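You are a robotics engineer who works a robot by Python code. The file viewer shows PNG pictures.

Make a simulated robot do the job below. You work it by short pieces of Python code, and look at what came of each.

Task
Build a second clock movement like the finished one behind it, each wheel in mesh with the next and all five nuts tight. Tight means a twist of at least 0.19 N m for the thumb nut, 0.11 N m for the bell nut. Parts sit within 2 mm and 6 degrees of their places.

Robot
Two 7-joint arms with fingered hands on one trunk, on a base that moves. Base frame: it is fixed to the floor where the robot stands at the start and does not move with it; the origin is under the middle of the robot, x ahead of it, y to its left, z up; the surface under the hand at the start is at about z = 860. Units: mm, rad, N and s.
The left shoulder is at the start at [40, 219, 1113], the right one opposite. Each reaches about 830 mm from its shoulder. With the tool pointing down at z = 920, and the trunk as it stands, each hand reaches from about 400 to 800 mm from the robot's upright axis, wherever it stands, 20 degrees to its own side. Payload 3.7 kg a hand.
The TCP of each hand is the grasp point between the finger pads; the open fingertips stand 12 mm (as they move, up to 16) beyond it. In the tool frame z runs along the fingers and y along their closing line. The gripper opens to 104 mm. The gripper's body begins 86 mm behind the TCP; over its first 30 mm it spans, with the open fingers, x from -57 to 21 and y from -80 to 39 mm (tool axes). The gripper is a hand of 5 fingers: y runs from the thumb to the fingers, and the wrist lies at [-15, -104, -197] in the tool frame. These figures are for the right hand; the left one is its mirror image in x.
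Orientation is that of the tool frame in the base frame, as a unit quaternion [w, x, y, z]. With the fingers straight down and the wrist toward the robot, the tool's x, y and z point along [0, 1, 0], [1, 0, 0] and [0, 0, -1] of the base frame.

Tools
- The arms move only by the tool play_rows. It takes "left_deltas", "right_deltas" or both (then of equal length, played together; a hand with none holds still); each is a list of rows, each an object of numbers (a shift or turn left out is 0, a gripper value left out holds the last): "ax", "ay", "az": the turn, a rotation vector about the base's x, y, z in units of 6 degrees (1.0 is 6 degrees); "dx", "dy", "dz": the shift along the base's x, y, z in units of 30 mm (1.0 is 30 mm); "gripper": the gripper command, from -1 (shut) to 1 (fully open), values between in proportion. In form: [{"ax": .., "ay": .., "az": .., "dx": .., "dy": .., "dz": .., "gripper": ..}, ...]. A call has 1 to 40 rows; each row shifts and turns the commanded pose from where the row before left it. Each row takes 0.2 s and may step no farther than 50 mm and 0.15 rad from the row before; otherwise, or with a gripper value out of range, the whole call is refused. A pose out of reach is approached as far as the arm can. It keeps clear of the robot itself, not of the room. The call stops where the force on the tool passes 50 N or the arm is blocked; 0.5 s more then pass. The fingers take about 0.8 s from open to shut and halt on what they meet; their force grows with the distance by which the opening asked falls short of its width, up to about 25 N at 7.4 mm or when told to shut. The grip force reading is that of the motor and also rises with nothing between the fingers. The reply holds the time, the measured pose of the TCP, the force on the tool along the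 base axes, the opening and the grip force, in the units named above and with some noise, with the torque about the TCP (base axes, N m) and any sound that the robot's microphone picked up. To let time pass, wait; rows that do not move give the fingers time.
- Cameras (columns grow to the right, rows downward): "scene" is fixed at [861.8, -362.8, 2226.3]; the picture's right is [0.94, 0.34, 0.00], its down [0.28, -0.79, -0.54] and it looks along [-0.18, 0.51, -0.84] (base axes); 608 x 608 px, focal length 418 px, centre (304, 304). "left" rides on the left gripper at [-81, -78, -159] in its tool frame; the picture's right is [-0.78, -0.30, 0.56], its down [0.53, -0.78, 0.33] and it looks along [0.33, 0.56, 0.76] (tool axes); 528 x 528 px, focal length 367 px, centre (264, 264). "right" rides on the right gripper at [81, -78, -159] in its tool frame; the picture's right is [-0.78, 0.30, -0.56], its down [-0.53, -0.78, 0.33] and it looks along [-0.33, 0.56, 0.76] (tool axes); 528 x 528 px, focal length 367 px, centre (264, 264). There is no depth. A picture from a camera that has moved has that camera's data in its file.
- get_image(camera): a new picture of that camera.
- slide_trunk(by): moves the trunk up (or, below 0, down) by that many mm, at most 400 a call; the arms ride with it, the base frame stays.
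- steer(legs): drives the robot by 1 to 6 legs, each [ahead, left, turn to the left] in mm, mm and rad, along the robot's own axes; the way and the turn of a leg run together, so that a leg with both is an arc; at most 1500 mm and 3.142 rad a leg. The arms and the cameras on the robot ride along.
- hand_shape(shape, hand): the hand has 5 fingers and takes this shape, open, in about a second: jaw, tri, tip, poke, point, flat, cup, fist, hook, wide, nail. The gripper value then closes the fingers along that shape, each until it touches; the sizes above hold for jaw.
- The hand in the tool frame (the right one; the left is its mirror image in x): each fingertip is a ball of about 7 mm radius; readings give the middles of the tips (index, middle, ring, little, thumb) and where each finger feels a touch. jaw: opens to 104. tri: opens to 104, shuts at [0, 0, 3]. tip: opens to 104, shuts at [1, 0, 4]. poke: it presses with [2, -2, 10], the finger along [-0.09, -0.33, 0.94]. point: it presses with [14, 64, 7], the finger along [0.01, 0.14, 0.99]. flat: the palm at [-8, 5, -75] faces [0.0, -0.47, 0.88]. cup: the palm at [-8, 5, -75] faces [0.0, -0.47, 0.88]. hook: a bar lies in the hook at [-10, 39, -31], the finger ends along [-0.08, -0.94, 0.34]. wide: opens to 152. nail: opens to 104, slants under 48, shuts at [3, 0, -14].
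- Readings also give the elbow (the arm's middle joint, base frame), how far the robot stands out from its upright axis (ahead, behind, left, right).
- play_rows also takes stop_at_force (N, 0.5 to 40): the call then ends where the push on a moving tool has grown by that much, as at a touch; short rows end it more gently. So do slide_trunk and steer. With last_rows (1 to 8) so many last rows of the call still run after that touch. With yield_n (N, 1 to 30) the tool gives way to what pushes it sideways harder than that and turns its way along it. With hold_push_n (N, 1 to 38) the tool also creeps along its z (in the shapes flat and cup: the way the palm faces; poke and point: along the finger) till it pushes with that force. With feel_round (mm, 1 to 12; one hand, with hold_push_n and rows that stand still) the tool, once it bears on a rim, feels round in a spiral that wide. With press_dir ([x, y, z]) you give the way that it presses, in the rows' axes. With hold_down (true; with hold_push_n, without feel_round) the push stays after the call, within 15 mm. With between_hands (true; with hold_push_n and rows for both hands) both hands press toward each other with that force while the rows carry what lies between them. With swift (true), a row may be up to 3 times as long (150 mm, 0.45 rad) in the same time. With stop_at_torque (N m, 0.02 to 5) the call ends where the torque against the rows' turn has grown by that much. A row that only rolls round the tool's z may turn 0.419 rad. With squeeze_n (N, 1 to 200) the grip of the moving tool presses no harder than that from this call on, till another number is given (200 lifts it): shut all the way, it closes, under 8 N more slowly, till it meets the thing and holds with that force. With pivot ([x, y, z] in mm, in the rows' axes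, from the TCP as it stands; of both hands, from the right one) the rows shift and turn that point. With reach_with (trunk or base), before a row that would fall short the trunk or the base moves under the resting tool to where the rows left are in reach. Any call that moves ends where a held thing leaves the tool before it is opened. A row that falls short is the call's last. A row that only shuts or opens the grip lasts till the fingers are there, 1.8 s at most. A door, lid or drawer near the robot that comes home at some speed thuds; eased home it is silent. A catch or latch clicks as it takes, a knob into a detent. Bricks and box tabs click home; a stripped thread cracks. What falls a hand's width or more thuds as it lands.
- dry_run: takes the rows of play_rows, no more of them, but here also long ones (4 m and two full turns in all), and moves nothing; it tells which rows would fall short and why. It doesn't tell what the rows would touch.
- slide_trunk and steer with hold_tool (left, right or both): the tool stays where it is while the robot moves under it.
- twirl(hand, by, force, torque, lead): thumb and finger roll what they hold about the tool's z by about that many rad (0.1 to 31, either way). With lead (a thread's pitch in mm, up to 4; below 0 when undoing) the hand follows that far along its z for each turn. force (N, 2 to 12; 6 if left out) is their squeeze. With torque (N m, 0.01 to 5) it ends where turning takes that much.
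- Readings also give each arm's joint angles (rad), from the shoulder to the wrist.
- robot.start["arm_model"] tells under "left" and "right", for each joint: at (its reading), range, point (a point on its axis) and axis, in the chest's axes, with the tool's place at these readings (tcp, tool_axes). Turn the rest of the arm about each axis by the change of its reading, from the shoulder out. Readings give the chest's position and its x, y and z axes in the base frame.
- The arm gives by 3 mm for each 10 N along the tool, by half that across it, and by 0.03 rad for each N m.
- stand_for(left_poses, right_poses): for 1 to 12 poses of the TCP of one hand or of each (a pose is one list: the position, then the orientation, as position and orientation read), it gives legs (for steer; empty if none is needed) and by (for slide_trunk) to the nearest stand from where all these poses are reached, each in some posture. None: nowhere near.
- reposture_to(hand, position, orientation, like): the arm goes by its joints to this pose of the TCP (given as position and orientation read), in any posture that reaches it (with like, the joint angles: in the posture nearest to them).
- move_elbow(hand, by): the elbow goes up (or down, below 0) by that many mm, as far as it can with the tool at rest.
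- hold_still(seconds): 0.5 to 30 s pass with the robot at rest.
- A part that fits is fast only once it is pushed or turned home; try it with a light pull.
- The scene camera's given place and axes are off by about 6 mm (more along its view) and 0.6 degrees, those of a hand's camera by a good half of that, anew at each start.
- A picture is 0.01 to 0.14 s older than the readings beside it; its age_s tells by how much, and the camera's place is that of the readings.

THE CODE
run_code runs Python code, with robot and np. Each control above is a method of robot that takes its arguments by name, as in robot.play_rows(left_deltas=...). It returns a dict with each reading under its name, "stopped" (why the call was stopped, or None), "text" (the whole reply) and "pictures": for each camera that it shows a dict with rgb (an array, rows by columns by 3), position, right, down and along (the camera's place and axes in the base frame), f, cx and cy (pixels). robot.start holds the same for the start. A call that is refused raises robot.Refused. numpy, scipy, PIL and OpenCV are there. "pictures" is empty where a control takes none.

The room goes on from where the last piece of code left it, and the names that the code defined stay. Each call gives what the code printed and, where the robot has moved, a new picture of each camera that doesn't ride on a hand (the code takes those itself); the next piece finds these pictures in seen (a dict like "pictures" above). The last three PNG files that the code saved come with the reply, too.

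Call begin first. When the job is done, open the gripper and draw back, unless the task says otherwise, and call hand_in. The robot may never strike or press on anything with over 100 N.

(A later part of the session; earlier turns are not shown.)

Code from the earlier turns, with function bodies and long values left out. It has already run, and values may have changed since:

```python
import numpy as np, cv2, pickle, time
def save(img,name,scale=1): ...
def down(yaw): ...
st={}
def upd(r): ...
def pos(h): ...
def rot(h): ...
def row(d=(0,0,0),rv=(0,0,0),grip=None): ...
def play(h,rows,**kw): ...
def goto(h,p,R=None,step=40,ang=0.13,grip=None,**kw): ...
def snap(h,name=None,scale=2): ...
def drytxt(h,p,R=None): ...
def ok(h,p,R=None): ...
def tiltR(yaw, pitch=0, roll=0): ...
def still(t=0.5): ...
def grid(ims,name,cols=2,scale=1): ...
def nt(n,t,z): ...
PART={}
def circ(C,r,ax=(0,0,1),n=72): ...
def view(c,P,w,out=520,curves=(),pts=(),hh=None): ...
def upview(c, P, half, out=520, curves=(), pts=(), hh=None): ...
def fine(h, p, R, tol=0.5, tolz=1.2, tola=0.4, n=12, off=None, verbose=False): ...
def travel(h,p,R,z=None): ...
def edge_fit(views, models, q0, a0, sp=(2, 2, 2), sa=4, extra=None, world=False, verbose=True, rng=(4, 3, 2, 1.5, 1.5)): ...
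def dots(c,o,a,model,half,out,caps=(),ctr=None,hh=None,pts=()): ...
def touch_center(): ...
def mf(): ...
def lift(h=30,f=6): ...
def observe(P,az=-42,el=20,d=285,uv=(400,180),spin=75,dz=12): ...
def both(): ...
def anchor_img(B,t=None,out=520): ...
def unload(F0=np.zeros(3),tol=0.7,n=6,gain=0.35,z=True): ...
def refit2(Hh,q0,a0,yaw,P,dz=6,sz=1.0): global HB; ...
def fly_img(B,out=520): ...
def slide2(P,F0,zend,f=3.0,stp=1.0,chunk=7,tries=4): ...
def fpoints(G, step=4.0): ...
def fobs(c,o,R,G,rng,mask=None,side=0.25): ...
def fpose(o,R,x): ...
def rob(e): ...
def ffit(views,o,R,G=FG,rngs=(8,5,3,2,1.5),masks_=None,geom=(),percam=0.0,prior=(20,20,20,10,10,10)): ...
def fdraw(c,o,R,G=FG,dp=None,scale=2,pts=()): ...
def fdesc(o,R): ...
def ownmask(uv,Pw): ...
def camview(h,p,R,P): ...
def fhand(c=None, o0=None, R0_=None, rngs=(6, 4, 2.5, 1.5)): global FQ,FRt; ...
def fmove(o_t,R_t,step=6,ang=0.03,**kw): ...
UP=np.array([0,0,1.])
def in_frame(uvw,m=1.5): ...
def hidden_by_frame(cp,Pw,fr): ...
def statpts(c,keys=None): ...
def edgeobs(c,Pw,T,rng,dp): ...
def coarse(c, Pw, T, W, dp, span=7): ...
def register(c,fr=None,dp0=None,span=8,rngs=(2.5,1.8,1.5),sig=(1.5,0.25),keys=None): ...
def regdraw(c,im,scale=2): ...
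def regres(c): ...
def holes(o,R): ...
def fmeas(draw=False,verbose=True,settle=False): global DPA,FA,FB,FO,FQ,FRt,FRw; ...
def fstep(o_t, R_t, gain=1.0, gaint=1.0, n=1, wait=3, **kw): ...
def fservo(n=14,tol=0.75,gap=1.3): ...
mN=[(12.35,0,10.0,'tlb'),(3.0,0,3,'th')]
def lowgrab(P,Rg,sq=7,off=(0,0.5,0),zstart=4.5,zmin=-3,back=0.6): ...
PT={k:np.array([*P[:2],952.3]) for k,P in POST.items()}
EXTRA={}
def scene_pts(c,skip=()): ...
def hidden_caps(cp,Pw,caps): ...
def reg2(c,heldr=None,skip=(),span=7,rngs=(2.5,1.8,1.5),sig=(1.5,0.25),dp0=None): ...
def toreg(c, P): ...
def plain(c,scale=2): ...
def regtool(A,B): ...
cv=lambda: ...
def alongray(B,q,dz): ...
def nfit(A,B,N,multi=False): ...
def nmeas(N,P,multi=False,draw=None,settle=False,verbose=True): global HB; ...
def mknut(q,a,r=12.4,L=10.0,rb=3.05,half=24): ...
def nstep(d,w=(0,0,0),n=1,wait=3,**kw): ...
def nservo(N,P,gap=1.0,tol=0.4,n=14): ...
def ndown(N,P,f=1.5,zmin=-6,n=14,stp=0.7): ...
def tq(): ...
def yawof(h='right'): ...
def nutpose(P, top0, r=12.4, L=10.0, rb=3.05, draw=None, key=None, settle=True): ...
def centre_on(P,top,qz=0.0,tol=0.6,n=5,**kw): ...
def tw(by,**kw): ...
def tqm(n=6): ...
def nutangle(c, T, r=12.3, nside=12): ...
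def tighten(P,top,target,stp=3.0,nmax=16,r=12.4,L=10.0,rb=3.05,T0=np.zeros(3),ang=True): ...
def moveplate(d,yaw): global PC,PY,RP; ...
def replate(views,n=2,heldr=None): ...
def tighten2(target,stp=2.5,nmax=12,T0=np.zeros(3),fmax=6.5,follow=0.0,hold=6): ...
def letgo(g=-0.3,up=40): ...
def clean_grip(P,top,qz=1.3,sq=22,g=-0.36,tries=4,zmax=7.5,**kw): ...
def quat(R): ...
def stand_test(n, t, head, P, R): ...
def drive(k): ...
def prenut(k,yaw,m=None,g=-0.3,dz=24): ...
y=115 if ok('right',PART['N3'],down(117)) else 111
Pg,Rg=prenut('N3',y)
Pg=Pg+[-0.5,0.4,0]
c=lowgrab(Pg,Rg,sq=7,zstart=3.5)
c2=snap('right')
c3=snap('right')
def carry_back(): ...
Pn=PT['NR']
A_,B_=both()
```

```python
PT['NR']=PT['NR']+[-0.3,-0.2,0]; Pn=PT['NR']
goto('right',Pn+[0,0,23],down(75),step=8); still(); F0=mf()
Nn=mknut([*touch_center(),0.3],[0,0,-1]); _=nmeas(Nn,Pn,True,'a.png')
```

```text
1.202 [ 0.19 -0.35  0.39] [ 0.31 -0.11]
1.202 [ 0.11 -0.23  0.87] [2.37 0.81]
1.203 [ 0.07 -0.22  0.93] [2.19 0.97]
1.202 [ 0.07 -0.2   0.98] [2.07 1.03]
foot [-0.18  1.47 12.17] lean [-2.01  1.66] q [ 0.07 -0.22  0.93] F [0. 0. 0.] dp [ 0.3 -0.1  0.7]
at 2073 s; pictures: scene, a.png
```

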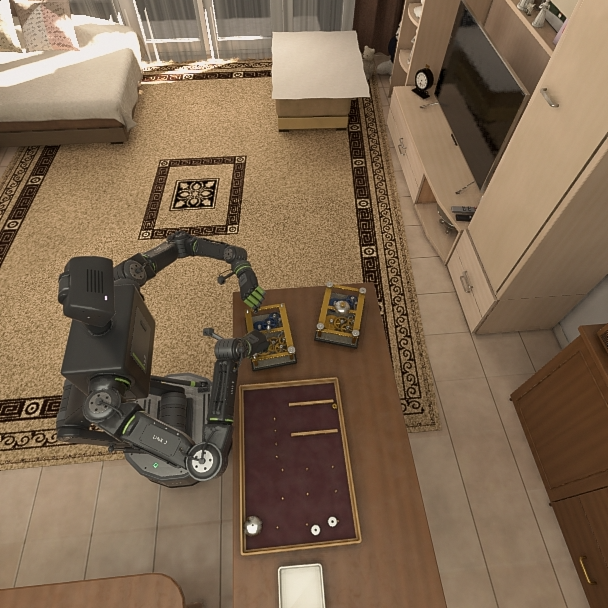

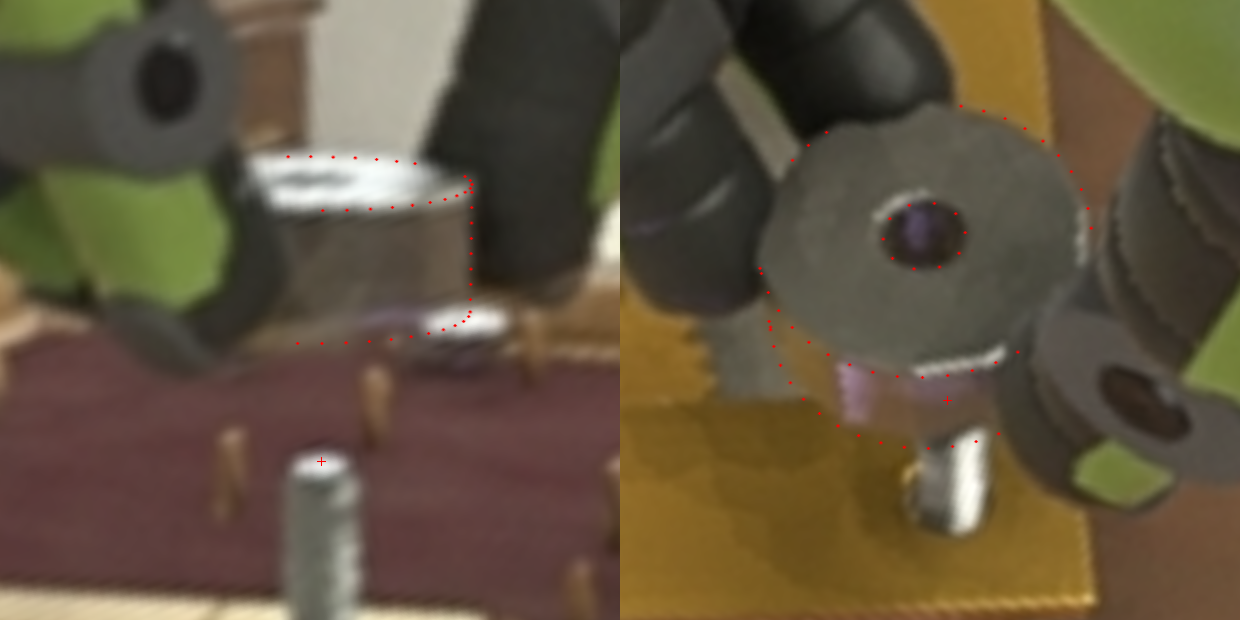

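```python
code=r'''
def ndown(N,P,f=1.8,zmin=-11.5,n=22,stp=0.9,zfree=0.5):
    e=N.e
    for i in range(n):
        F=mf()-F0; cor=-0.5*e[:2] if e[2]>zfree else np.clip(0.3*F[:2],-.5,.5)
        nstep([*cor,-stp if F[2]<0.9 else -0.5]); e,ax=nmeas(N,P)
        if (mf()-F0)[2]>f or e[2]<zmin: break
    return e
def nstart(N,P,yend,push=2.0,stp=12):
    n=int(round((yawof()-yend)/stp)); stp=(yawof()-yend)/n
    for i in range(n):
        F=mf()-F0; dz=np.clip(0.25*(F[2]-push),-0.5,0.4); cor=np.clip(0.35*F[:2],-.8,.8)
        r=nstep([*cor,dz],[0,0,np.radians(-stp)],n=4,stop_at_torque=0.1)
        if r['stopped']: still()
        print('yaw %.1f'%yawof(),tq(),end=' '); nmeas(N,P)
        if r['stopped']: break
'''
open('/workdir/lib48.py','w').write(code); exec(code)
if nservo(Nn,Pn,gap=2.8,tol=0.45):
    e=ndown(Nn,Pn)
    if e[2]<-7: nstart(Nn,Pn,25)
_=nmeas(Nn,Pn,draw='a.png')
```

```text
foot [-0.17  1.44 12.19] lean [-2.33  1.8 ] q [ 0.09 -0.23  0.95] F [0. 0. 0.] dp [ 0.3 -0.1  0.8]
foot [-0.8  -0.67  5.41] lean [-0.87  0.57] q [ 0.11 -0.22  0.91] F [ 0.23 -0.11 -0.07] dp [-0.3  0.1  0.5]
foot [0.02 0.38 3.66] lean [-0.84  0.26] q [ 0.15 -0.11  0.93] F [-0.01  0.36 -0.08] dp [-0.5 -0.   0.3]
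foot [-0.31  0.75  3.33] lean [-0.31  0.33] q [ 0.12 -0.12  0.89] F [-0.09 -0.27  0.04] dp [-0.6 -0.   0.4]
foot [-0.83 -0.36  1.83] lean [-0.47  0.19] q [ 0.13 -0.11  0.91] F [-0.05  0.28 -0.08] dp [ 0.6 -0.5  0.6]
foot [-0.67 -0.53  1.15] lean [-0.49  0.38] q [ 0.04 -0.04  1.04] F [ 0.29  0.37 -0.31] dp [-0.7 -0.5  0.1]
foot [ 0.08  0.14 -0.36] lean [-0.97  0.8 ] q [ 0.03 -0.05  0.99] F [ 0.71 -0.06  0.32] dp [-0.3 -1.2  0.5]
foot [-0.06 -0.31 -0.76] lean [-0.41  0.71] q [ 0.1  -0.01  0.89] F [ 0.03  0.12 -0.11] dp [-0.2 -1.2  0.5]
foot [ 0.49  0.36 -1.54] lean [0.88 0.57] q [-0.03  0.02  1.15] F [ 0.57 -0.38  0.1 ] dp [-0.8 -0.4  0.2]
foot [ 0.37  0.39 -2.02] lean [0.44 1.09] q [-0.17  0.01  1.34] F [ 0.2  -0.33  0.5 ] dp [-1.  -0.5  0.3]
foot [ 0.3   0.33 -4.  ] lean [0.59 1.37] q [-0.16 -0.06  1.29] F [ 0.77 -0.77  0.49] dp [ 0.2 -1.   0.1]
foot [ 0.27  0.4  -3.98] lean [0.56 1.17] q [-0.16 -0.08  1.3 ] F [ 0.47 -0.6   0.49] dp [ 0.1 -1.   0.2]
foot [-0.16 -0.48 -5.74] lean [-1.07  0.98] q [ 0.04 -0.04  1.31] F [0.86 0.53 0.12] dp [1.  0.9 0.3]
foot [ 0.24 -0.79 -7.18] lean [-1.54  1.37] q [-0.   -0.05  1.1 ] F [0.49 0.79 0.1 ] dp [-1.1  0.2  0.7]
foot [ 0.23 -0.75 -7.15] lean [-1.39  1.26] q [ 0.05 -0.03  1.08] F [ 0.38  1.35 -0.13] dp [-1.1  0.2  0.7]
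foot [ 0.46 -0.4  -8.98] lean [-1.54  0.87] q [-0.31 -0.08  1.3 ] F [ 0.55  0.63 -0.45] dp [ 0.1 -0.1  0.9]
foot [ 0.51 -0.49 -8.96] lean [-1.55  0.69] q [-0.36 -0.23  0.93] F [ 1.27 -0.97  0.43] dp [ 0.4 -0.3  1. ]
foot [ 0.51 -0.37 -8.99] lean [-1.52  0.77] q [-0.01 -0.42  0.77] F [-0.47 -1.01  2.89] dp [ 0.3 -0.8  1.1]
yaw 62.3 [ 0.02 -0.04  0.02] foot [ 0.7  -0.4  -8.99] lean [-0.84  1.07] q [0.07 0.4  1.  ] F [-0.33  1.27  1.37] dp [-0.2 -1.  -0.3]
yaw 50.1 [-0.01 -0.02  0.03] foot [ 0.77 -0.32 -9.04] lean [-1.3  0.8] q [-0.24 -0.06  0.51] F [ 0.58 -0.47  1.34] dp [1.  0.5 0.8]
yaw 37.8 [ 0.   -0.03  0.03] foot [ 1.59 -0.42 -9.16] lean [-1.87  0.53] q [-0.01 -0.07  1.06] F [-0.86  0.2   1.6 ] dp [0.3 0.5 0.4]
yaw 24.9 [-0.01  0.01  0.06] foot [ 1.71 -0.78 -9.12] lean [-1.49  0.97] q [-0.78  0.43  1.5 ] F [ 0.95 -0.96  0.42] dp [-0.5 -1.   0.4]
foot [ 1.83 -0.75 -9.19] lean [-1.77  0.69] q [-0.84  0.49  1.58] F [ 0.95 -0.96  0.42] dp [-0.5 -1.   0.4]
at 2096 s; pictures: scene, a.png
```

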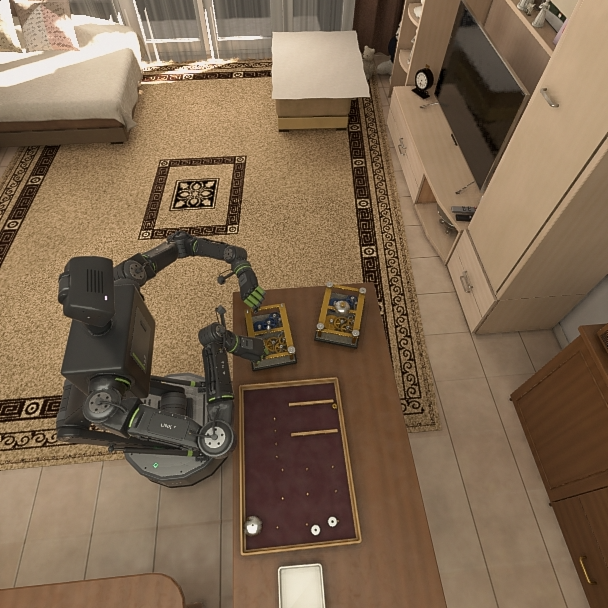

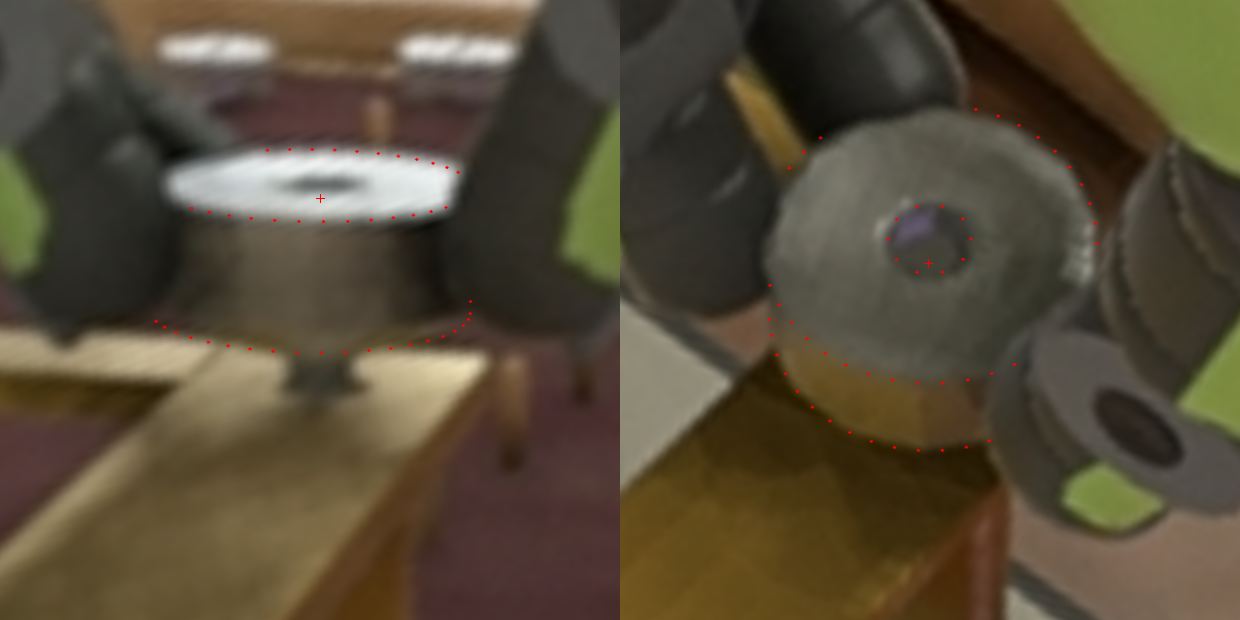

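```python
code=r'''
def to_shape(shape,P,yaw,z=990,g=-0.33):
    play('right',[row(grip=-0.3),row()]); play('right',[row([0,0,4])]*5,stop_at_force=4)
    goto('right',[P[0],P[1],z],down(yaw),step=10,ang=0.1)
    upd(robot.hand_shape(shape=shape,hand='right')); play('right',[row(grip=g),row()],squeeze_n=200)
    goto('right',[P[0],P[1],z-21],down(yaw),step=8)
'''
open('/workdir/lib49.py','w').write(code); exec(code)
unload(F0); to_shape('tip',Pn,30)
EXTRA['NR']=(PT['NR']-[0,0,3],[(1,0,1,'l')])
top=centre_on(Pn,953.8,qz=0.8)
r=tw(12.5,force=6,lead=1.3); T,qn=nutpose(Pn,top-2.6,draw='a.png'); print(mf())
```

```text
load [-1.31 -1.15 -1.17]
nut top [  0.82  -0.6  953.82] score 1.09 in tool [-0.6   0.07 16.56] dp [-0.4 -0.1  0.2]
nut top [  1.17  -0.66 953.8 ] score 1.06 in tool [-0.6   1.66  0.69] dp [-0.   0.5  1.7]
nut top [  1.17  -0.66 953.88] score 1.10 in tool [-0.05  0.24  0.5 ] dp [-1.3 -0.3  0.6]
{'stopped': None, 'time': 2154.0, 'fingers rolled': 12.531, 'strokes': 19} moved [-1.3  0.3 -3. ] yaw 29.9 t 41
['fingers rolled: 12.531', 'strokes: 19']
nut top [  0.93  -0.64 951.18] score 1.10 in tool [-0.12  0.15  0.93] dp [ 0.1 -0.3  0.4]
[-0.31 -0.17  0.13]
at 2154 s; pictures: scene, a.png
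```

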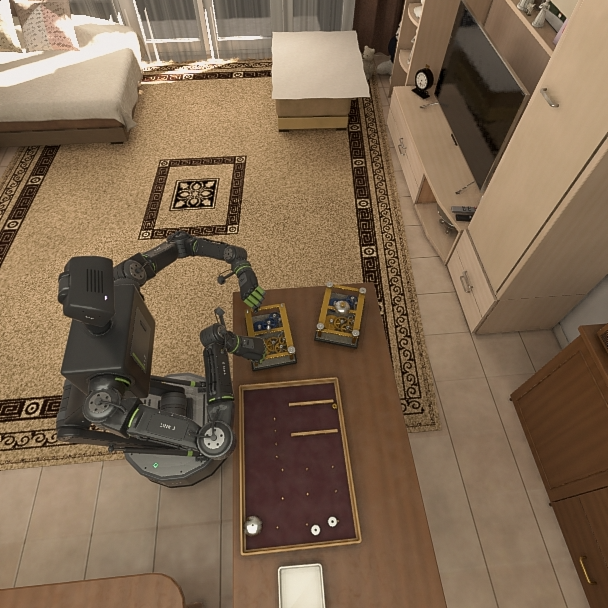

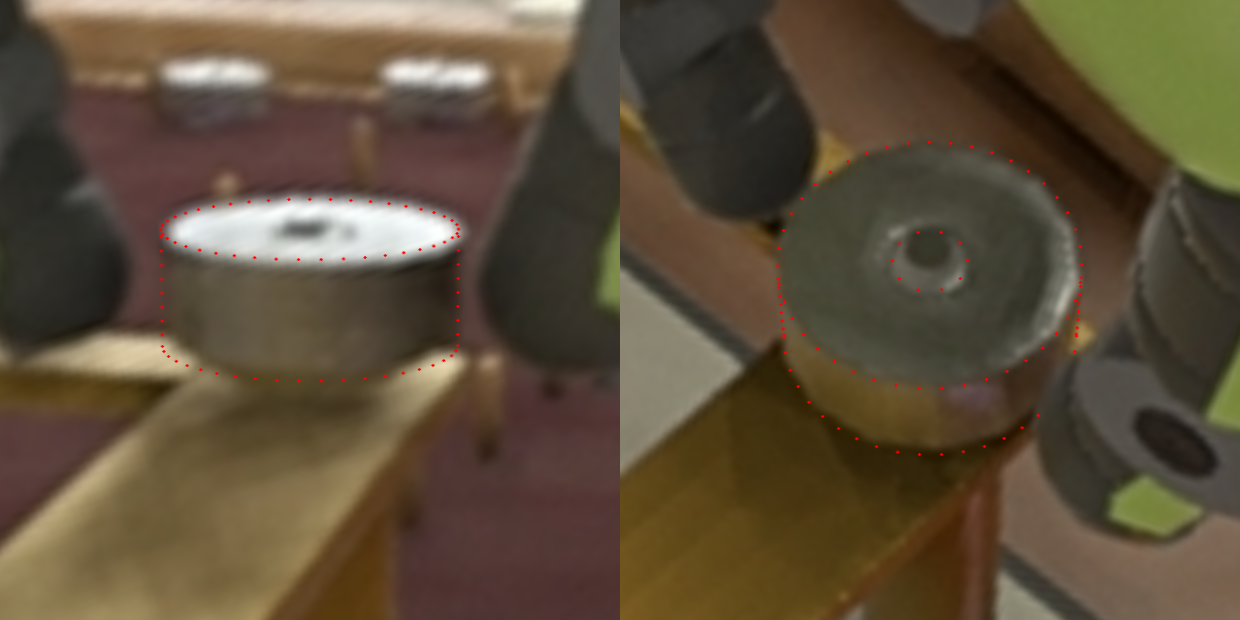

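```python
top=centre_on(Pn,T[2],qz=1.3)
r=tw(8,force=7,lead=1.2); T,qn=nutpose(Pn,950.0,draw='a.png'); print(mf())
```

```text
nut top [  0.92  -0.63 951.22] score 1.09 in tool [-0.11  0.14  0.89] dp [ 0.1 -0.3  0.4]
{'stopped': 'it turns too hard, or the strokes slip, at about 0.23 N m', 'time': 2179.4, 'fingers rolled': 7.61, 'strokes': 11} moved [ 0.1  0.2 -0.6] yaw 29.9 t 24
['fingers rolled: 7.61', 'strokes: 11', 'stopped: it turns too hard, or the strokes slip, at about 0.23 N m']
nut top [  0.86  -0.46 950.01] score 1.11 in tool [-0.19  0.07  1.18] dp [-0.2 -0.6  1.5]
[-0.15 -0.19 -0.17]
at 2180 s; pictures: scene, a.png
```

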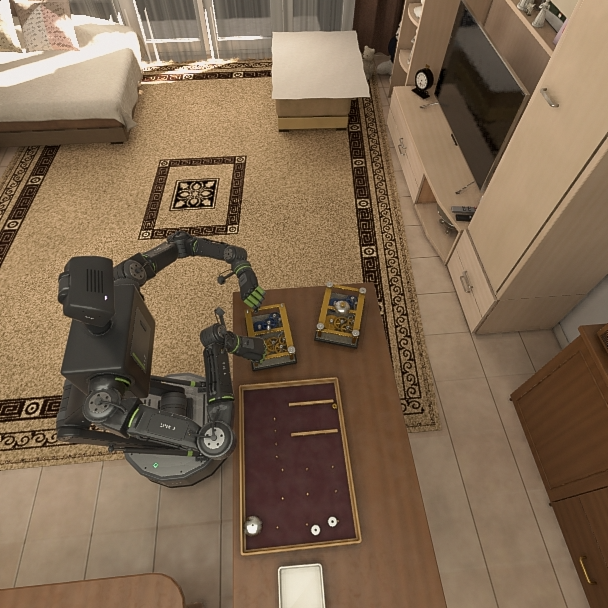

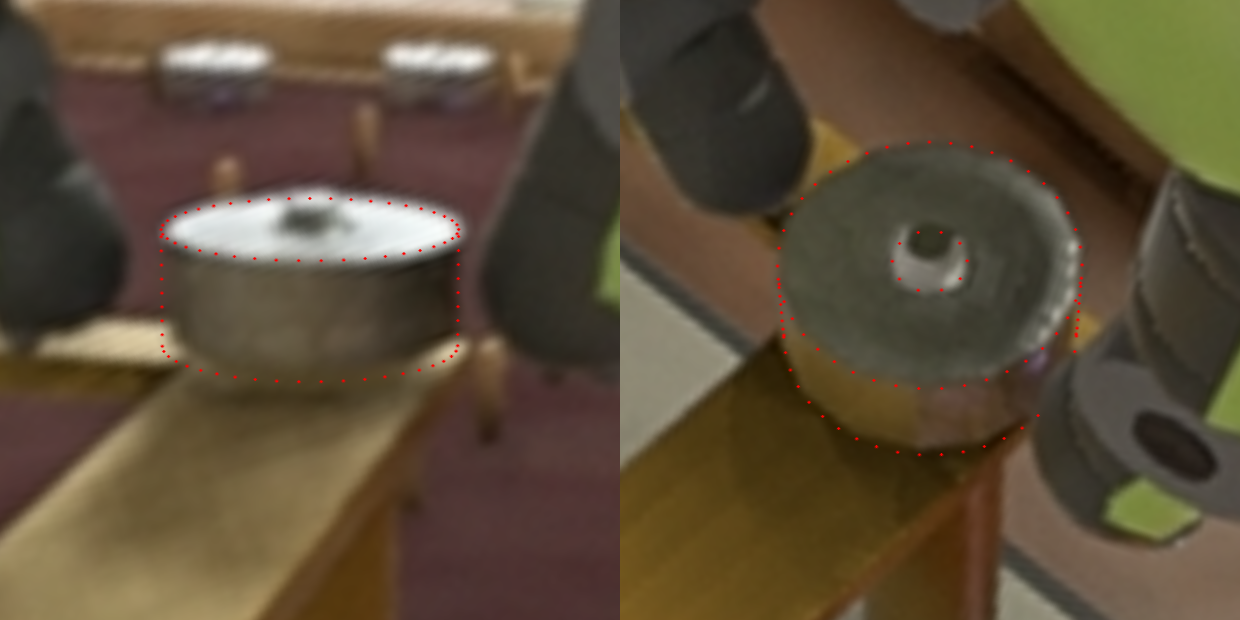

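```python
to_shape('tri',Pn,50,g=-0.36)
T0=clean_grip(Pn,950.0)
if T0 is not None: log=tighten2(0.25,T0=T0*0.5)
```

```text
nut top [  0.34  -0.33 950.27] score 1.07 in tool [-0.24  0.08 18.78] dp [-0.6 -1.  -0.4]
nut top [  0.29  -0.24 950.15] score 1.14 in tool [-0.13  1.16  0.97] dp [-0.7  0.4  0.9]
nut top [  0.22  -0.25 950.24] score 1.14 in tool [-0.1   1.04  0.95] dp [-0.7  0.4  0.8]
nut top [  0.32  -0.3  950.1 ] score 1.14 in tool [-0.27  0.22  1.87] dp [-1.7 -0.9  0.3]
gf 21.7 [[7.4, 9.3, 3.9], [-7.5, 10.2, 3.2], None, None, [-0.2, -13.5, 3.6]] [-1.01 -0.49 -0.27] zero [0.01 0.01 0.01]
yaw 47.7 Tz -0.011 Txy [-0.02 -0.03] Ftool [ 0.19 -3.11 -0.3 ] gf 22.4 [[10.2, 13.4, 4.3], [-10.3, 14.4, 3.6], [1.1, -17.6, 3.5]]
yaw 45.0 Tz 0.066 Txy [-0.02  0.02] Ftool [ 2.47 -3.46 -0.27] gf 21.5 [[8.9, 11.8, 3.6], [-8.8, 14.0, 4.2], [-0.4, -17.8, 3.7]]
yaw 42.9 Tz 0.162 Txy [-0.01 -0.  ] Ftool [ 2.85 -0.72  0.15] gf 22.3 [[7.8, 13.2, 4.5], [-9.6, 14.0, 3.7], [-1.6, -17.3, 3.5]]
yaw 40.4 Tz 0.149 Txy [-0.03 -0.  ] Ftool [ 2.81 -1.46 -0.33] gf 21.9 [[7.8, 13.2, 4.5], [-9.6, 14.0, 3.7], [-1.3, -18.5, 3.3]]
yaw 37.8 Tz 0.169 Txy [-0.01  0.04] Ftool [ 0.22 -2.19 -0.  ] gf 22.1 [[9.7, 12.2, 3.7], [-9.6, 14.0, 3.7], [-0.1, -18.2, 3.3]]
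yaw 35.4 Tz 0.199 Txy [-0.01  0.  ] Ftool [-0.85  0.34 -0.1 ] gf 22.1 [[8.0, 12.7, 4.2], [-9.5, 13.7, 2.5], [1.6, -16.3, 2.7]]
yaw 33.0 Tz 0.189 Txy [-0.03  0.02] Ftool [ 0.07 -1.94 -0.  ] gf 22.5 [[8.0, 12.7, 4.2], [-7.6, 13.9, 3.7], [1.9, -18.1, 2.2]]
yaw 30.5 Tz 0.179 Txy [-0.02  0.02] Ftool [ 1.41 -2.85 -0.43] gf 22.3 [[8.9, 13.0, 4.4], [-7.6, 13.9, 3.7], [-0.2, -18.2, 4.3]]
yaw 27.9 Tz 0.203 Txy [-0.01  0.02] Ftool [ 2.37 -1.84  1.13] gf 21.7 [[9.2, 12.5, 4.2], [-8.9, 14.6, 4.5], [0.9, -16.4, 2.7]]
yaw 25.5 Tz 0.176 Txy [0.01 0.02] Ftool [ 2.09 -1.99  0.43] gf 21.8 [[9.2, 12.5, 4.2], [-8.9, 14.6, 4.5], [0.9, -16.4, 2.7]]
yaw 23.0 Tz 0.212 Txy [ 0.01 -0.  ] Ftool [ 0.27 -2.35 -0.06] gf 22.1 [[9.5, 12.0, 3.3], [-8.9, 14.6, 4.5], [-0.3, -17.6, 3.2]]
yaw 20.5 Tz 0.219 Txy [0.01 0.01] Ftool [ 1.41 -2.18  0.25] gf 22.5 [[9.5, 12.0, 3.3], [-8.9, 14.6, 4.5], [-0.6, -17.5, 3.1]]
at 2216 s; pictures: scene
```

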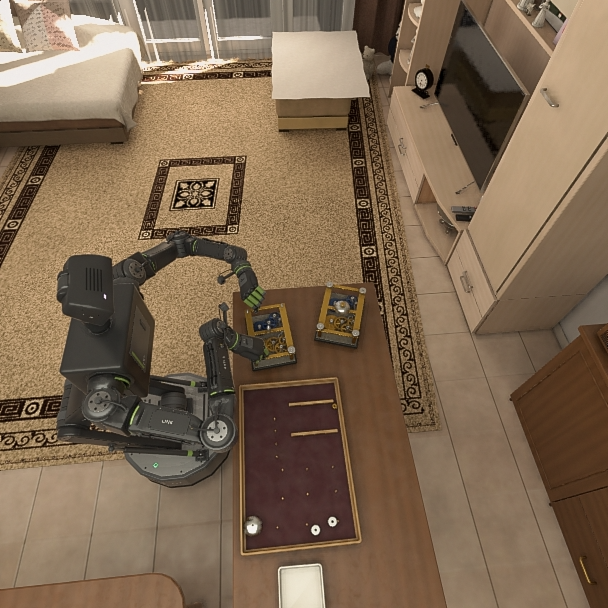

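```python
def regrip(P,yaw,g=-0.33,z=968):
    play('right',[row(grip=g),row()]); play('right',[row([0,0,4])]*4,stop_at_force=4); goto('right',[P[0],P[1],z],down(yaw),step=8,ang=0.1)
regrip(Pn,55)
T0=clean_grip(Pn,950.0)
if T0 is not None: log=tighten2(0.255,T0=T0*0.5,nmax=14)
```

```text
nut top [  0.25  -0.36 950.14] score 1.11 in tool [-2.2   1.69 17.66] dp [-0.1  0.7  0.5]
nut top [ -0.    -0.19 950.22] score 1.09 in tool [0.42 0.41 0.58] dp [ 0.7 -0.9  0.6]
nut top [  0.01  -0.19 950.22] score 1.09 in tool [0.34 0.38 0.63] dp [ 0.7 -0.8  0.5]
gf 22.2 [[8.5, 7.4, 3.6], [-7.2, 11.2, 3.8], None, None, [2.6, -11.8, 2.4]] [-1.39 -0.13  0.12] zero [-0.01 -0.01  0.01]
yaw 52.9 Tz 0.061 Txy [0.03 0.01] Ftool [ 3.4  -2.74 -0.22] gf 21.9 [[9.4, 7.1, 2.4], [-8.1, 12.2, 3.6], [2.2, -13.1, 2.3]]
yaw 50.5 Tz 0.057 Txy [ 0.   -0.01] Ftool [ 3.82 -3.54 -0.03] gf 21.8 [[10.4, 6.3, 3.0], [-8.1, 12.2, 3.6], [1.5, -13.3, 2.1]]
yaw 48.3 Tz 0.104 Txy [0.01 0.01] Ftool [ 6.57 -3.5   0.16] gf 21.8 [[9.1, 5.6, 2.1], [-8.8, 11.5, 4.2], [2.6, -12.4, 2.2]]
at 2235 s; pictures: scene
```

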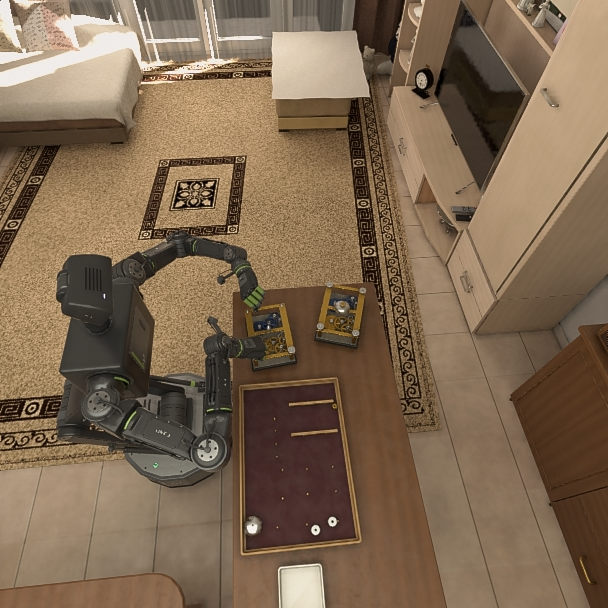

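```python
code=r'''
def tighten2(target,stp=2.5,nmax=12,T0=np.zeros(3),fmax=6.5,follow=-0.12,hold=6):
    log=[]; F=tqm(2)[1]
    for i in range(nmax):
        R=rot('right'); cor=R[:,0]*np.clip(follow*(R.T@F)[0],-.5,.5)
        rr=play('right',[row(cor,[0,0,np.radians(-stp)])]+[row()]*2)
        T_,F=tqm(3); tz=(T_-T0)[2]; ft=np.array(st['right_fingertips'])
        print('yaw %.1f Tz %.3f'%(yawof(),tz),'Ftool',rot('right').T@F,'gf',st['right_finger_force'],ft[[0,1,4]].tolist()); log.append(tz)
        if rr['stopped'] or np.linalg.norm(F[:2])>fmax: break
        if tz>target:
            T_,F=tqm(hold); print('  held Tz %.3f'%(T_-T0)[2],F,st['right_touch']); log.append((T_-T0)[2])
            if (T_-T0)[2]>target-0.01: break
    return log
def centre_on(P,top,qz=0.0,tol=0.6,n=6,qx=0.3,**kw):
    for i in range(n):
        T,q=nutpose(P,top,settle=(i==0),**kw); top=T[2]; d=rot('right')@(q-[qx,0.3,qz])
        if np.linalg.norm(d[:2])<tol and abs(d[2])<0.7: break
        k=int(np.ceil(np.linalg.norm(d)/4)); g=1.0 if k>1 else 0.7
        r=play('right',[row(g*d/k)]*k+[row()]*3,stop_at_force=3)
    return top
'''
open('/workdir/lib50.py','w').write(code); exec(code)
regrip(Pn,55)
T0=clean_grip(Pn,950.0,sq=20)
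if T0 is not None: log=tighten2(0.255,T0=T0*0.5,nmax=14)
```

```text
nut top [  0.26  -0.33 950.14] score 1.13 in tool [-2.75  0.81 17.44] dp [-0.6 -0.5 -0.2]
nut top [  0.18  -0.24 950.16] score 1.08 in tool [ 0.49 -0.07  2.75] dp [-0.7 -0.8  0.6]
nut top [  0.14  -0.36 950.26] score 1.12 in tool [-0.07  0.02  1.5 ] dp [-0.4  0.2 -0.6]
gf 20.1 [[6.9, 11.2, 3.5], [-6.2, 11.4, 4.2], None, None, [-0.3, -12.1, 3.0]] [-0.61 -1.11  0.05] zero [-0.01 -0.    0.01]
yaw 52.8 Tz -0.008 Ftool [-2.1  -1.55 -0.7 ] gf 19.9 [[9.0, 15.2, 3.3], [-7.3, 15.0, 3.4], [0.8, -16.7, 3.5]]
yaw 50.4 Tz 0.042 Ftool [-0.8  -2.02 -0.41] gf 20.0 [[9.2, 13.8, 3.9], [-7.3, 15.0, 3.4], [0.8, -16.7, 3.5]]
yaw 47.5 Tz 0.125 Ftool [-2.64 -2.78 -0.54] gf 20.4 [[9.3, 14.4, 3.2], [-9.9, 14.7, 3.5], [-0.9, -16.5, 2.6]]
yaw 45.7 Tz 0.192 Ftool [-0.91 -2.27 -0.98] gf 20.2 [[8.7, 14.7, 3.8], [-10.3, 14.4, 3.2], [-0.9, -16.5, 2.6]]
yaw 43.2 Tz 0.212 Ftool [ 0.46 -2.72 -0.84] gf 20.2 [[8.0, 13.3, 3.4], [-10.3, 14.4, 3.2], [-0.9, -16.5, 2.6]]
yaw 40.5 Tz 0.188 Ftool [-1.38 -1.4  -0.88] gf 20.0 [[8.8, 13.7, 3.6], [-7.7, 15.1, 3.2], [0.2, -17.5, 3.4]]
yaw 37.5 Tz 0.082 Ftool [ 3.97  5.95 -0.44] gf 20.3 [[7.8, 9.3, 3.4], [-8.4, 11.9, 3.1], [13.0, 5.9, -3.6]]
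at 2261 s; pictures: scene
```

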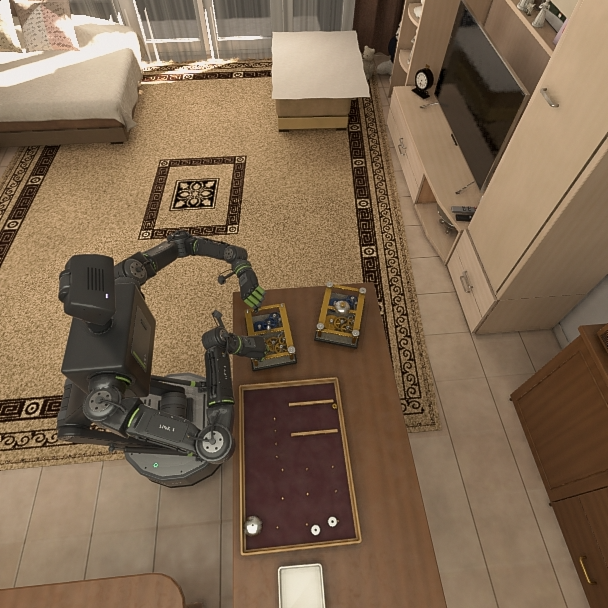

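```python
to_shape('tip',Pn,45)
top=centre_on(Pn,950.1,qz=0.6,qx=0.0); still(); print(mf())
r=tw(2.2,force=12,lead=0.3); T,qn=nutpose(Pn,950.0,draw='a.png'); print(mf())
```

```text
nut top [  0.35  -0.35 950.29] score 1.06 in tool [-1.97  1.51 20.34] dp [-0.7  1.2  0.7]
nut top [  0.36  -0.37 950.17] score 1.03 in tool [ 0.4  -0.7   2.29] dp [0.4 0.2 0.3]
nut top [  0.28  -0.28 950.23] score 1.06 in tool [-0.38  0.08  0.89] dp [-0.7 -1.2  0.6]
[ 0.14  0.09 -0.15]
{'stopped': None, 'time': 2291.6, 'fingers rolled': 2.199, 'strokes': 4} moved [ 2.9  5.2 -0.4] yaw -22.2 t 18
['fingers rolled: 2.199', 'strokes: 4']
nut top [  0.58  -0.81 949.94] score 1.18 in tool [-7.21  0.19  1.33] dp [ 0.5 -0.3  1.2]
[-0.5   0.09 -0.22]
at 2292 s; pictures: scene, a.png
```

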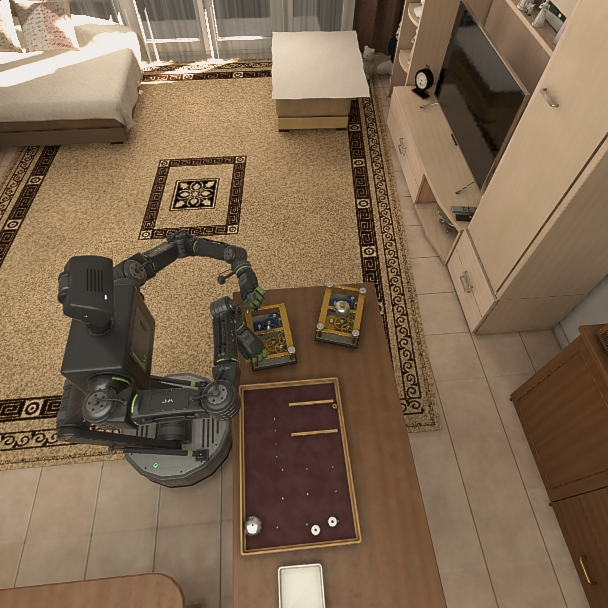

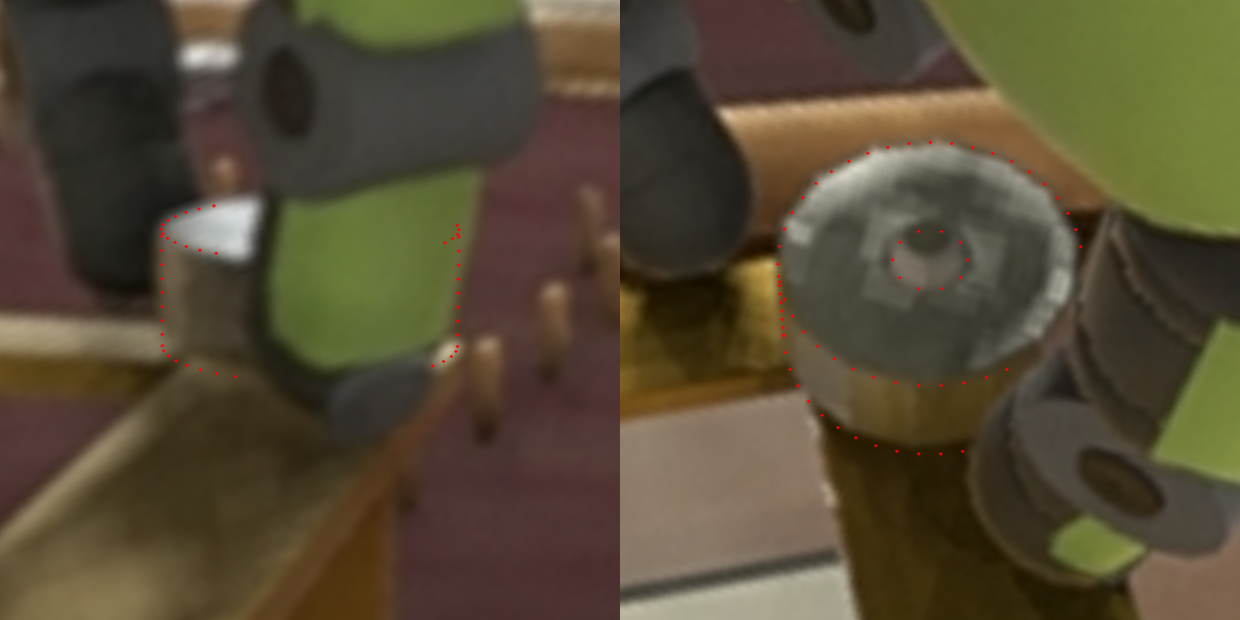

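```python
print(st['left_ft_force'],st['left_mean force'])
play('right',[row(grip=-0.25),row()]); play('right',[row([0,0,4])]*4,stop_at_force=4)
goto('right',[Pn[0],Pn[1],975],down(30),step=6,ang=0.08); goto('right',[Pn[0],Pn[1],1000],down(75),step=10,ang=0.1)
EXTRA['NR']=(np.array([*PT['NR'][:2],950.1]),[(12.3,0,10,'tl')])
A_,B_=both(); print(reg2(B_),regres(B_)); print(reg2(A_),regres(A_)); save(regdraw(B_,plain(B_)),'a.png')
```

```text
[0.3, 0.0, -0.1] [-0.3, 0.17, -0.06]
goto off [0.12 3.04 1.3 ] 0.1146032857447738
goto off [ 1.62 -0.76 -3.3 ] 0.5913292138313768
[-1.25 -0.56  0.51  0.05  0.06 -0.1 ] {'fr': [-0.05, 0.14], 'FL': [-0.04, 0.62], 'NL': [-0.02, -0.8], 'NR': [0.07, -0.1], 'sFL': [0.37, 0.07], 'sNL': [0.0, 0.1], 'sNR': [0.45, 0.38]}
[-0.26  0.73 -0.07  0.04  0.06 -0.13] {'fr': [0.16, 0.23], 'NL': [-0.79, 0.33], 'FR': [0.21, -0.22], 'NR': [-0.13, 0.03], 'sNR': [0.29, 0.11]}
at 2300 s; pictures: scene, a.png
```

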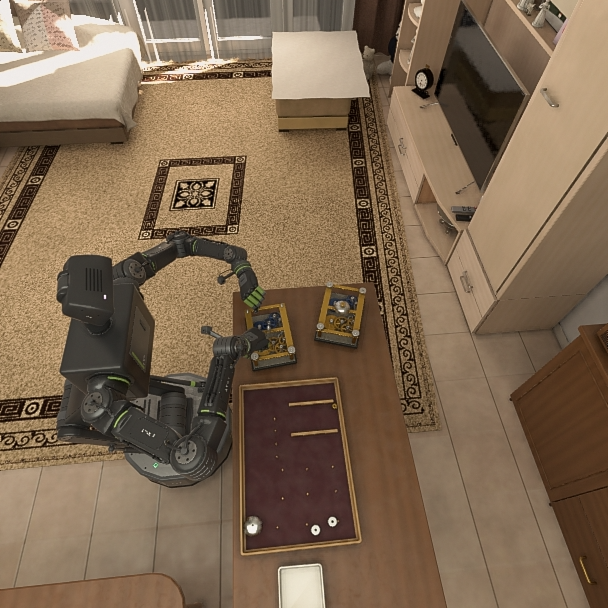

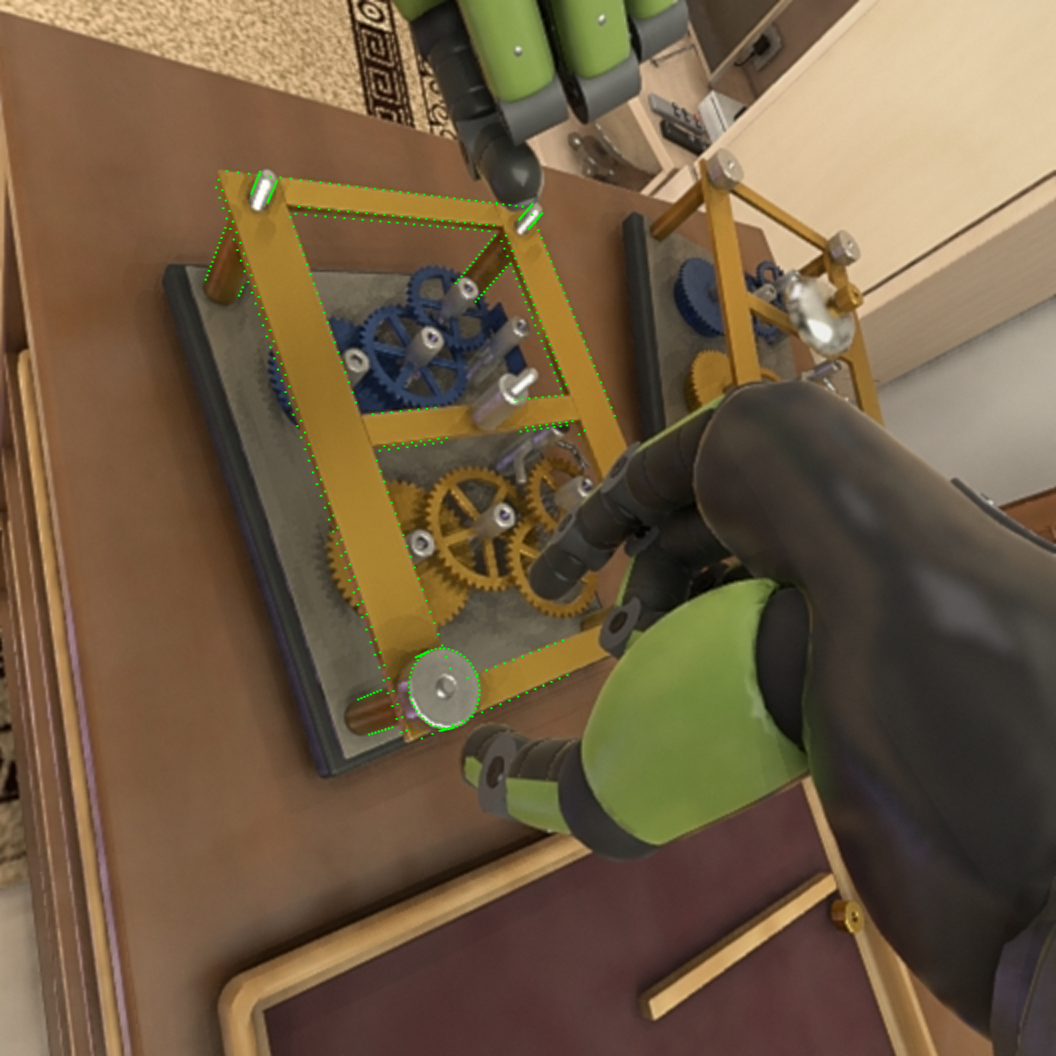

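```python
EXTRA['NR']=(PT['NR']-[0,0,3],[(1,0,1,'l')])
upd(robot.hand_shape(shape='tri',hand='right')); play('right',[row(grip=-0.36),row()])
goto('right',[Pn[0],Pn[1],969],tiltR(52,3),step=8,ang=0.1)
T0=clean_grip(Pn,950.0,sq=22,qz=0.4)
if T0 is not None: log=tighten2(0.25,T0=T0*0.5,nmax=14,follow=-0.06)
```

```text
nut top [  0.3   -0.44 950.09] score 1.08 in tool [-2.44 -1.34 21.85] dp [0.4 0.  0.1]
nut top [  0.31  -0.22 950.  ] score 1.16 in tool [-0.42  2.56 -0.22] dp [ 0.1 -0.9 -0.9]
nut top [  0.09  -0.18 950.12] score 1.14 in tool [1.15 1.02 0.31] dp [ 0.1 -0.5 -0.1]
nut top [  0.23  -0.24 950.06] score 1.13 in tool [-0.24  0.85  0.65] dp [-0.5  0.7 -0.4]
nut top [  0.24  -0.28 950.03] score 1.14 in tool [-0.24  0.94  0.75] dp [-0.6  0.6 -0.3]
nut top [  0.2   -0.28 950.08] score 1.15 in tool [ 1.19 -0.31  0.13] dp [-1.3  0.4 -0.8]
gf 16.3 [[9.4, 7.6, 3.9], [-6.6, 8.4, 5.2], None, None, [-1.5, -12.1, 1.8]] [-1.09 -0.55  0.9 ] zero [-0.01  0.    0.01]
yaw 48.9 Tz -0.119 Ftool [-10.91   9.06   0.74] gf 21.9 [[8.9, 6.0, 5.2], [-12.1, 4.4, 3.5], [-8.7, 1.9, -2.5]]
at 2320 s; pictures: scene
```

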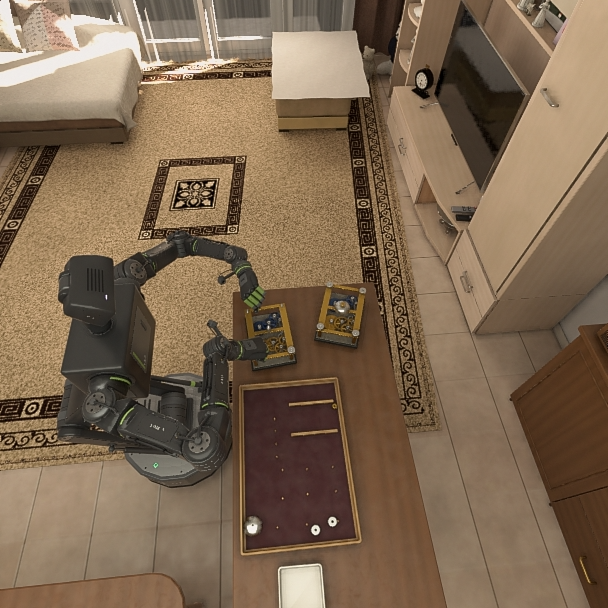

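```python
play('right',[row(grip=-0.3),row()]); print(mf()); play('right',[row([0,0,4])]*4,stop_at_force=4)
goto('right',[Pn[0],Pn[1],969],tiltR(52,1.5),step=8,ang=0.1)
T0=clean_grip(Pn,950.0,sq=15,qz=0.8,qx=0.0)
if T0 is not None: log=tighten2(0.25,T0=T0*0.5,nmax=12,follow=0.0,stp=3)
```

```text
[ 3.64  1.45 -0.16]
goto off [-2.58  1.94  1.3 ] 0.5120927669985329
nut top [  0.18  -0.47 950.16] score 1.06 in tool [-2.45 -1.01 20.99] dp [ 0.4 -0.7  0.2]
nut top [  0.02  -0.28 950.13] score 1.14 in tool [-0.34 -0.45  0.86] dp [ 0.6 -0.9  0.8]
nut top [ -0.01  -0.34 950.14] score 1.14 in tool [ 0.43 -0.83  0.49] dp [-0.7 -0.4  0.9]
nut top [  0.04  -0.26 950.11] score 1.13 in tool [0.19 0.57 0.21] dp [ 0.8 -0.7 -0.4]
gf 10.4 [[6.9, 9.7, 3.2], [-7.8, 9.7, 3.1], None, None, [0.9, -12.3, 3.6]] [-0.11 -0.98  0.11] zero [-0.01  0.    0.01]
yaw 49.4 Tz 0.071 Ftool [-0.26 -3.12  0.12] gf 14.4 [[9.0, 13.3, 2.6], [-9.6, 11.9, 3.2], [0.4, -16.4, 2.9]]
yaw 46.3 Tz 0.061 Ftool [-0.64 -2.84 -0.16] gf 14.5 [[9.7, 12.8, 3.5], [-9.6, 11.9, 3.2], [0.4, -16.4, 2.9]]
yaw 43.2 Tz 0.117 Ftool [ 0.25 -3.28 -0.22] gf 15.0 [[9.0, 13.4, 2.9], [-9.4, 12.3, 2.9], [0.1, -14.8, 1.9]]
yaw 40.5 Tz 0.117 Ftool [-0.91 -3.09 -0.26] gf 15.0 [[9.0, 13.4, 2.9], [-9.4, 12.3, 2.9], [-0.9, -16.2, 2.3]]
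yaw 37.4 Tz 0.161 Ftool [-0.03 -2.54 -0.03] gf 15.1 [[8.2, 13.0, 4.1], [-9.4, 12.3, 2.9], [-0.9, -16.2, 2.3]]
yaw 34.5 Tz 0.161 Ftool [-0.5  -3.09 -0.18] gf 14.9 [[7.8, 14.3, 3.9], [-10.2, 11.0, 3.0], [-0.9, -16.2, 2.3]]
yaw 31.3 Tz 0.178 Ftool [-0.4  -2.54 -0.45] gf 15.3 [[7.8, 14.3, 3.9], [-10.2, 11.0, 3.0], [-0.9, -16.2, 2.3]]
yaw 28.6 Tz 0.184 Ftool [-2.47  0.13  0.32] gf 15.0 [[7.8, 14.3, 3.9], [-10.2, 11.0, 3.0], [-0.7, -14.9, 1.7]]
yaw 25.4 Tz 0.211 Ftool [-2.3  -1.6  -0.25] gf 14.9 [[7.9, 13.7, 2.6], [-10.6, 11.7, 3.1], [-1.4, -14.9, 1.5]]
yaw 22.4 Tz 0.241 Ftool [-2.45 -2.28  0.09] gf 14.9 [[7.9, 13.7, 2.6], [-10.6, 11.7, 3.1], [-1.4, -14.7, 2.1]]
yaw 19.5 Tz 0.254 Ftool [-1.69 -2.01 -0.22] gf 14.7 [[7.9, 13.7, 2.6], [-10.6, 11.7, 3.1], [-0.7, -14.7, 3.5]]
  held Tz 0.237 [-1.6  -2.58  0.33] [[6.2, 10.9, 3.3], [-7.6, 9.4, 3.9], None, None, [0.2, -12.1, 2.7]]
yaw 16.4 Tz 0.241 Ftool [-1.51 -2.07 -0.16] gf 15.3 [[7.9, 13.7, 2.6], [-10.6, 11.7, 3.1], [-0.7, -14.7, 3.5]]
at 2357 s; pictures: scene
```

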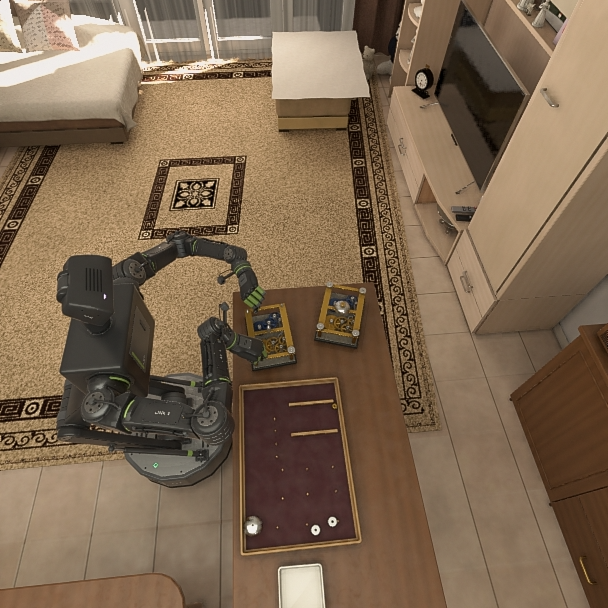

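```python
log=tighten2(0.275,T0=T0*0.5,nmax=5,follow=0.0,stp=3)
```

```text
yaw 13.6 Tz 0.244 Ftool [-2.03 -2.2  -0.43] gf 15.1 [[7.9, 13.7, 2.6], [-10.6, 11.7, 3.1], [-1.0, -15.4, 1.8]]
yaw 10.5 Tz 0.278 Ftool [-2.64 -2.22  0.13] gf 15.0 [[7.9, 13.7, 2.6], [-10.6, 11.7, 3.1], [-1.0, -15.4, 1.8]]
  held Tz 0.244 [-1.43 -3.5  -0.4 ] [[7.1, 12.1, 3.9], [-6.0, 8.4, 6.1], None, None, [-0.6, -11.6, 3.2]]
yaw 7.2 Tz 0.187 Ftool [-5.59 -1.78 -0.21] gf 15.1 [[7.7, 14.6, 4.2], [-8.7, 12.2, 3.0], [-1.0, -16.3, 3.0]]
yaw 4.3 Tz 0.121 Ftool [-6.14 -1.1   0.16] gf 15.4 [[9.4, 13.7, 3.9], [-9.2, 11.2, 3.3], [2.1, -15.6, 2.6]]
yaw 1.5 Tz 0.138 Ftool [-5.13 -1.26 -0.44] gf 15.2 [[9.4, 13.7, 3.9], [-8.7, 12.5, 3.2], [0.4, -16.3, 2.9]]
at 2368 s; pictures: scene
```

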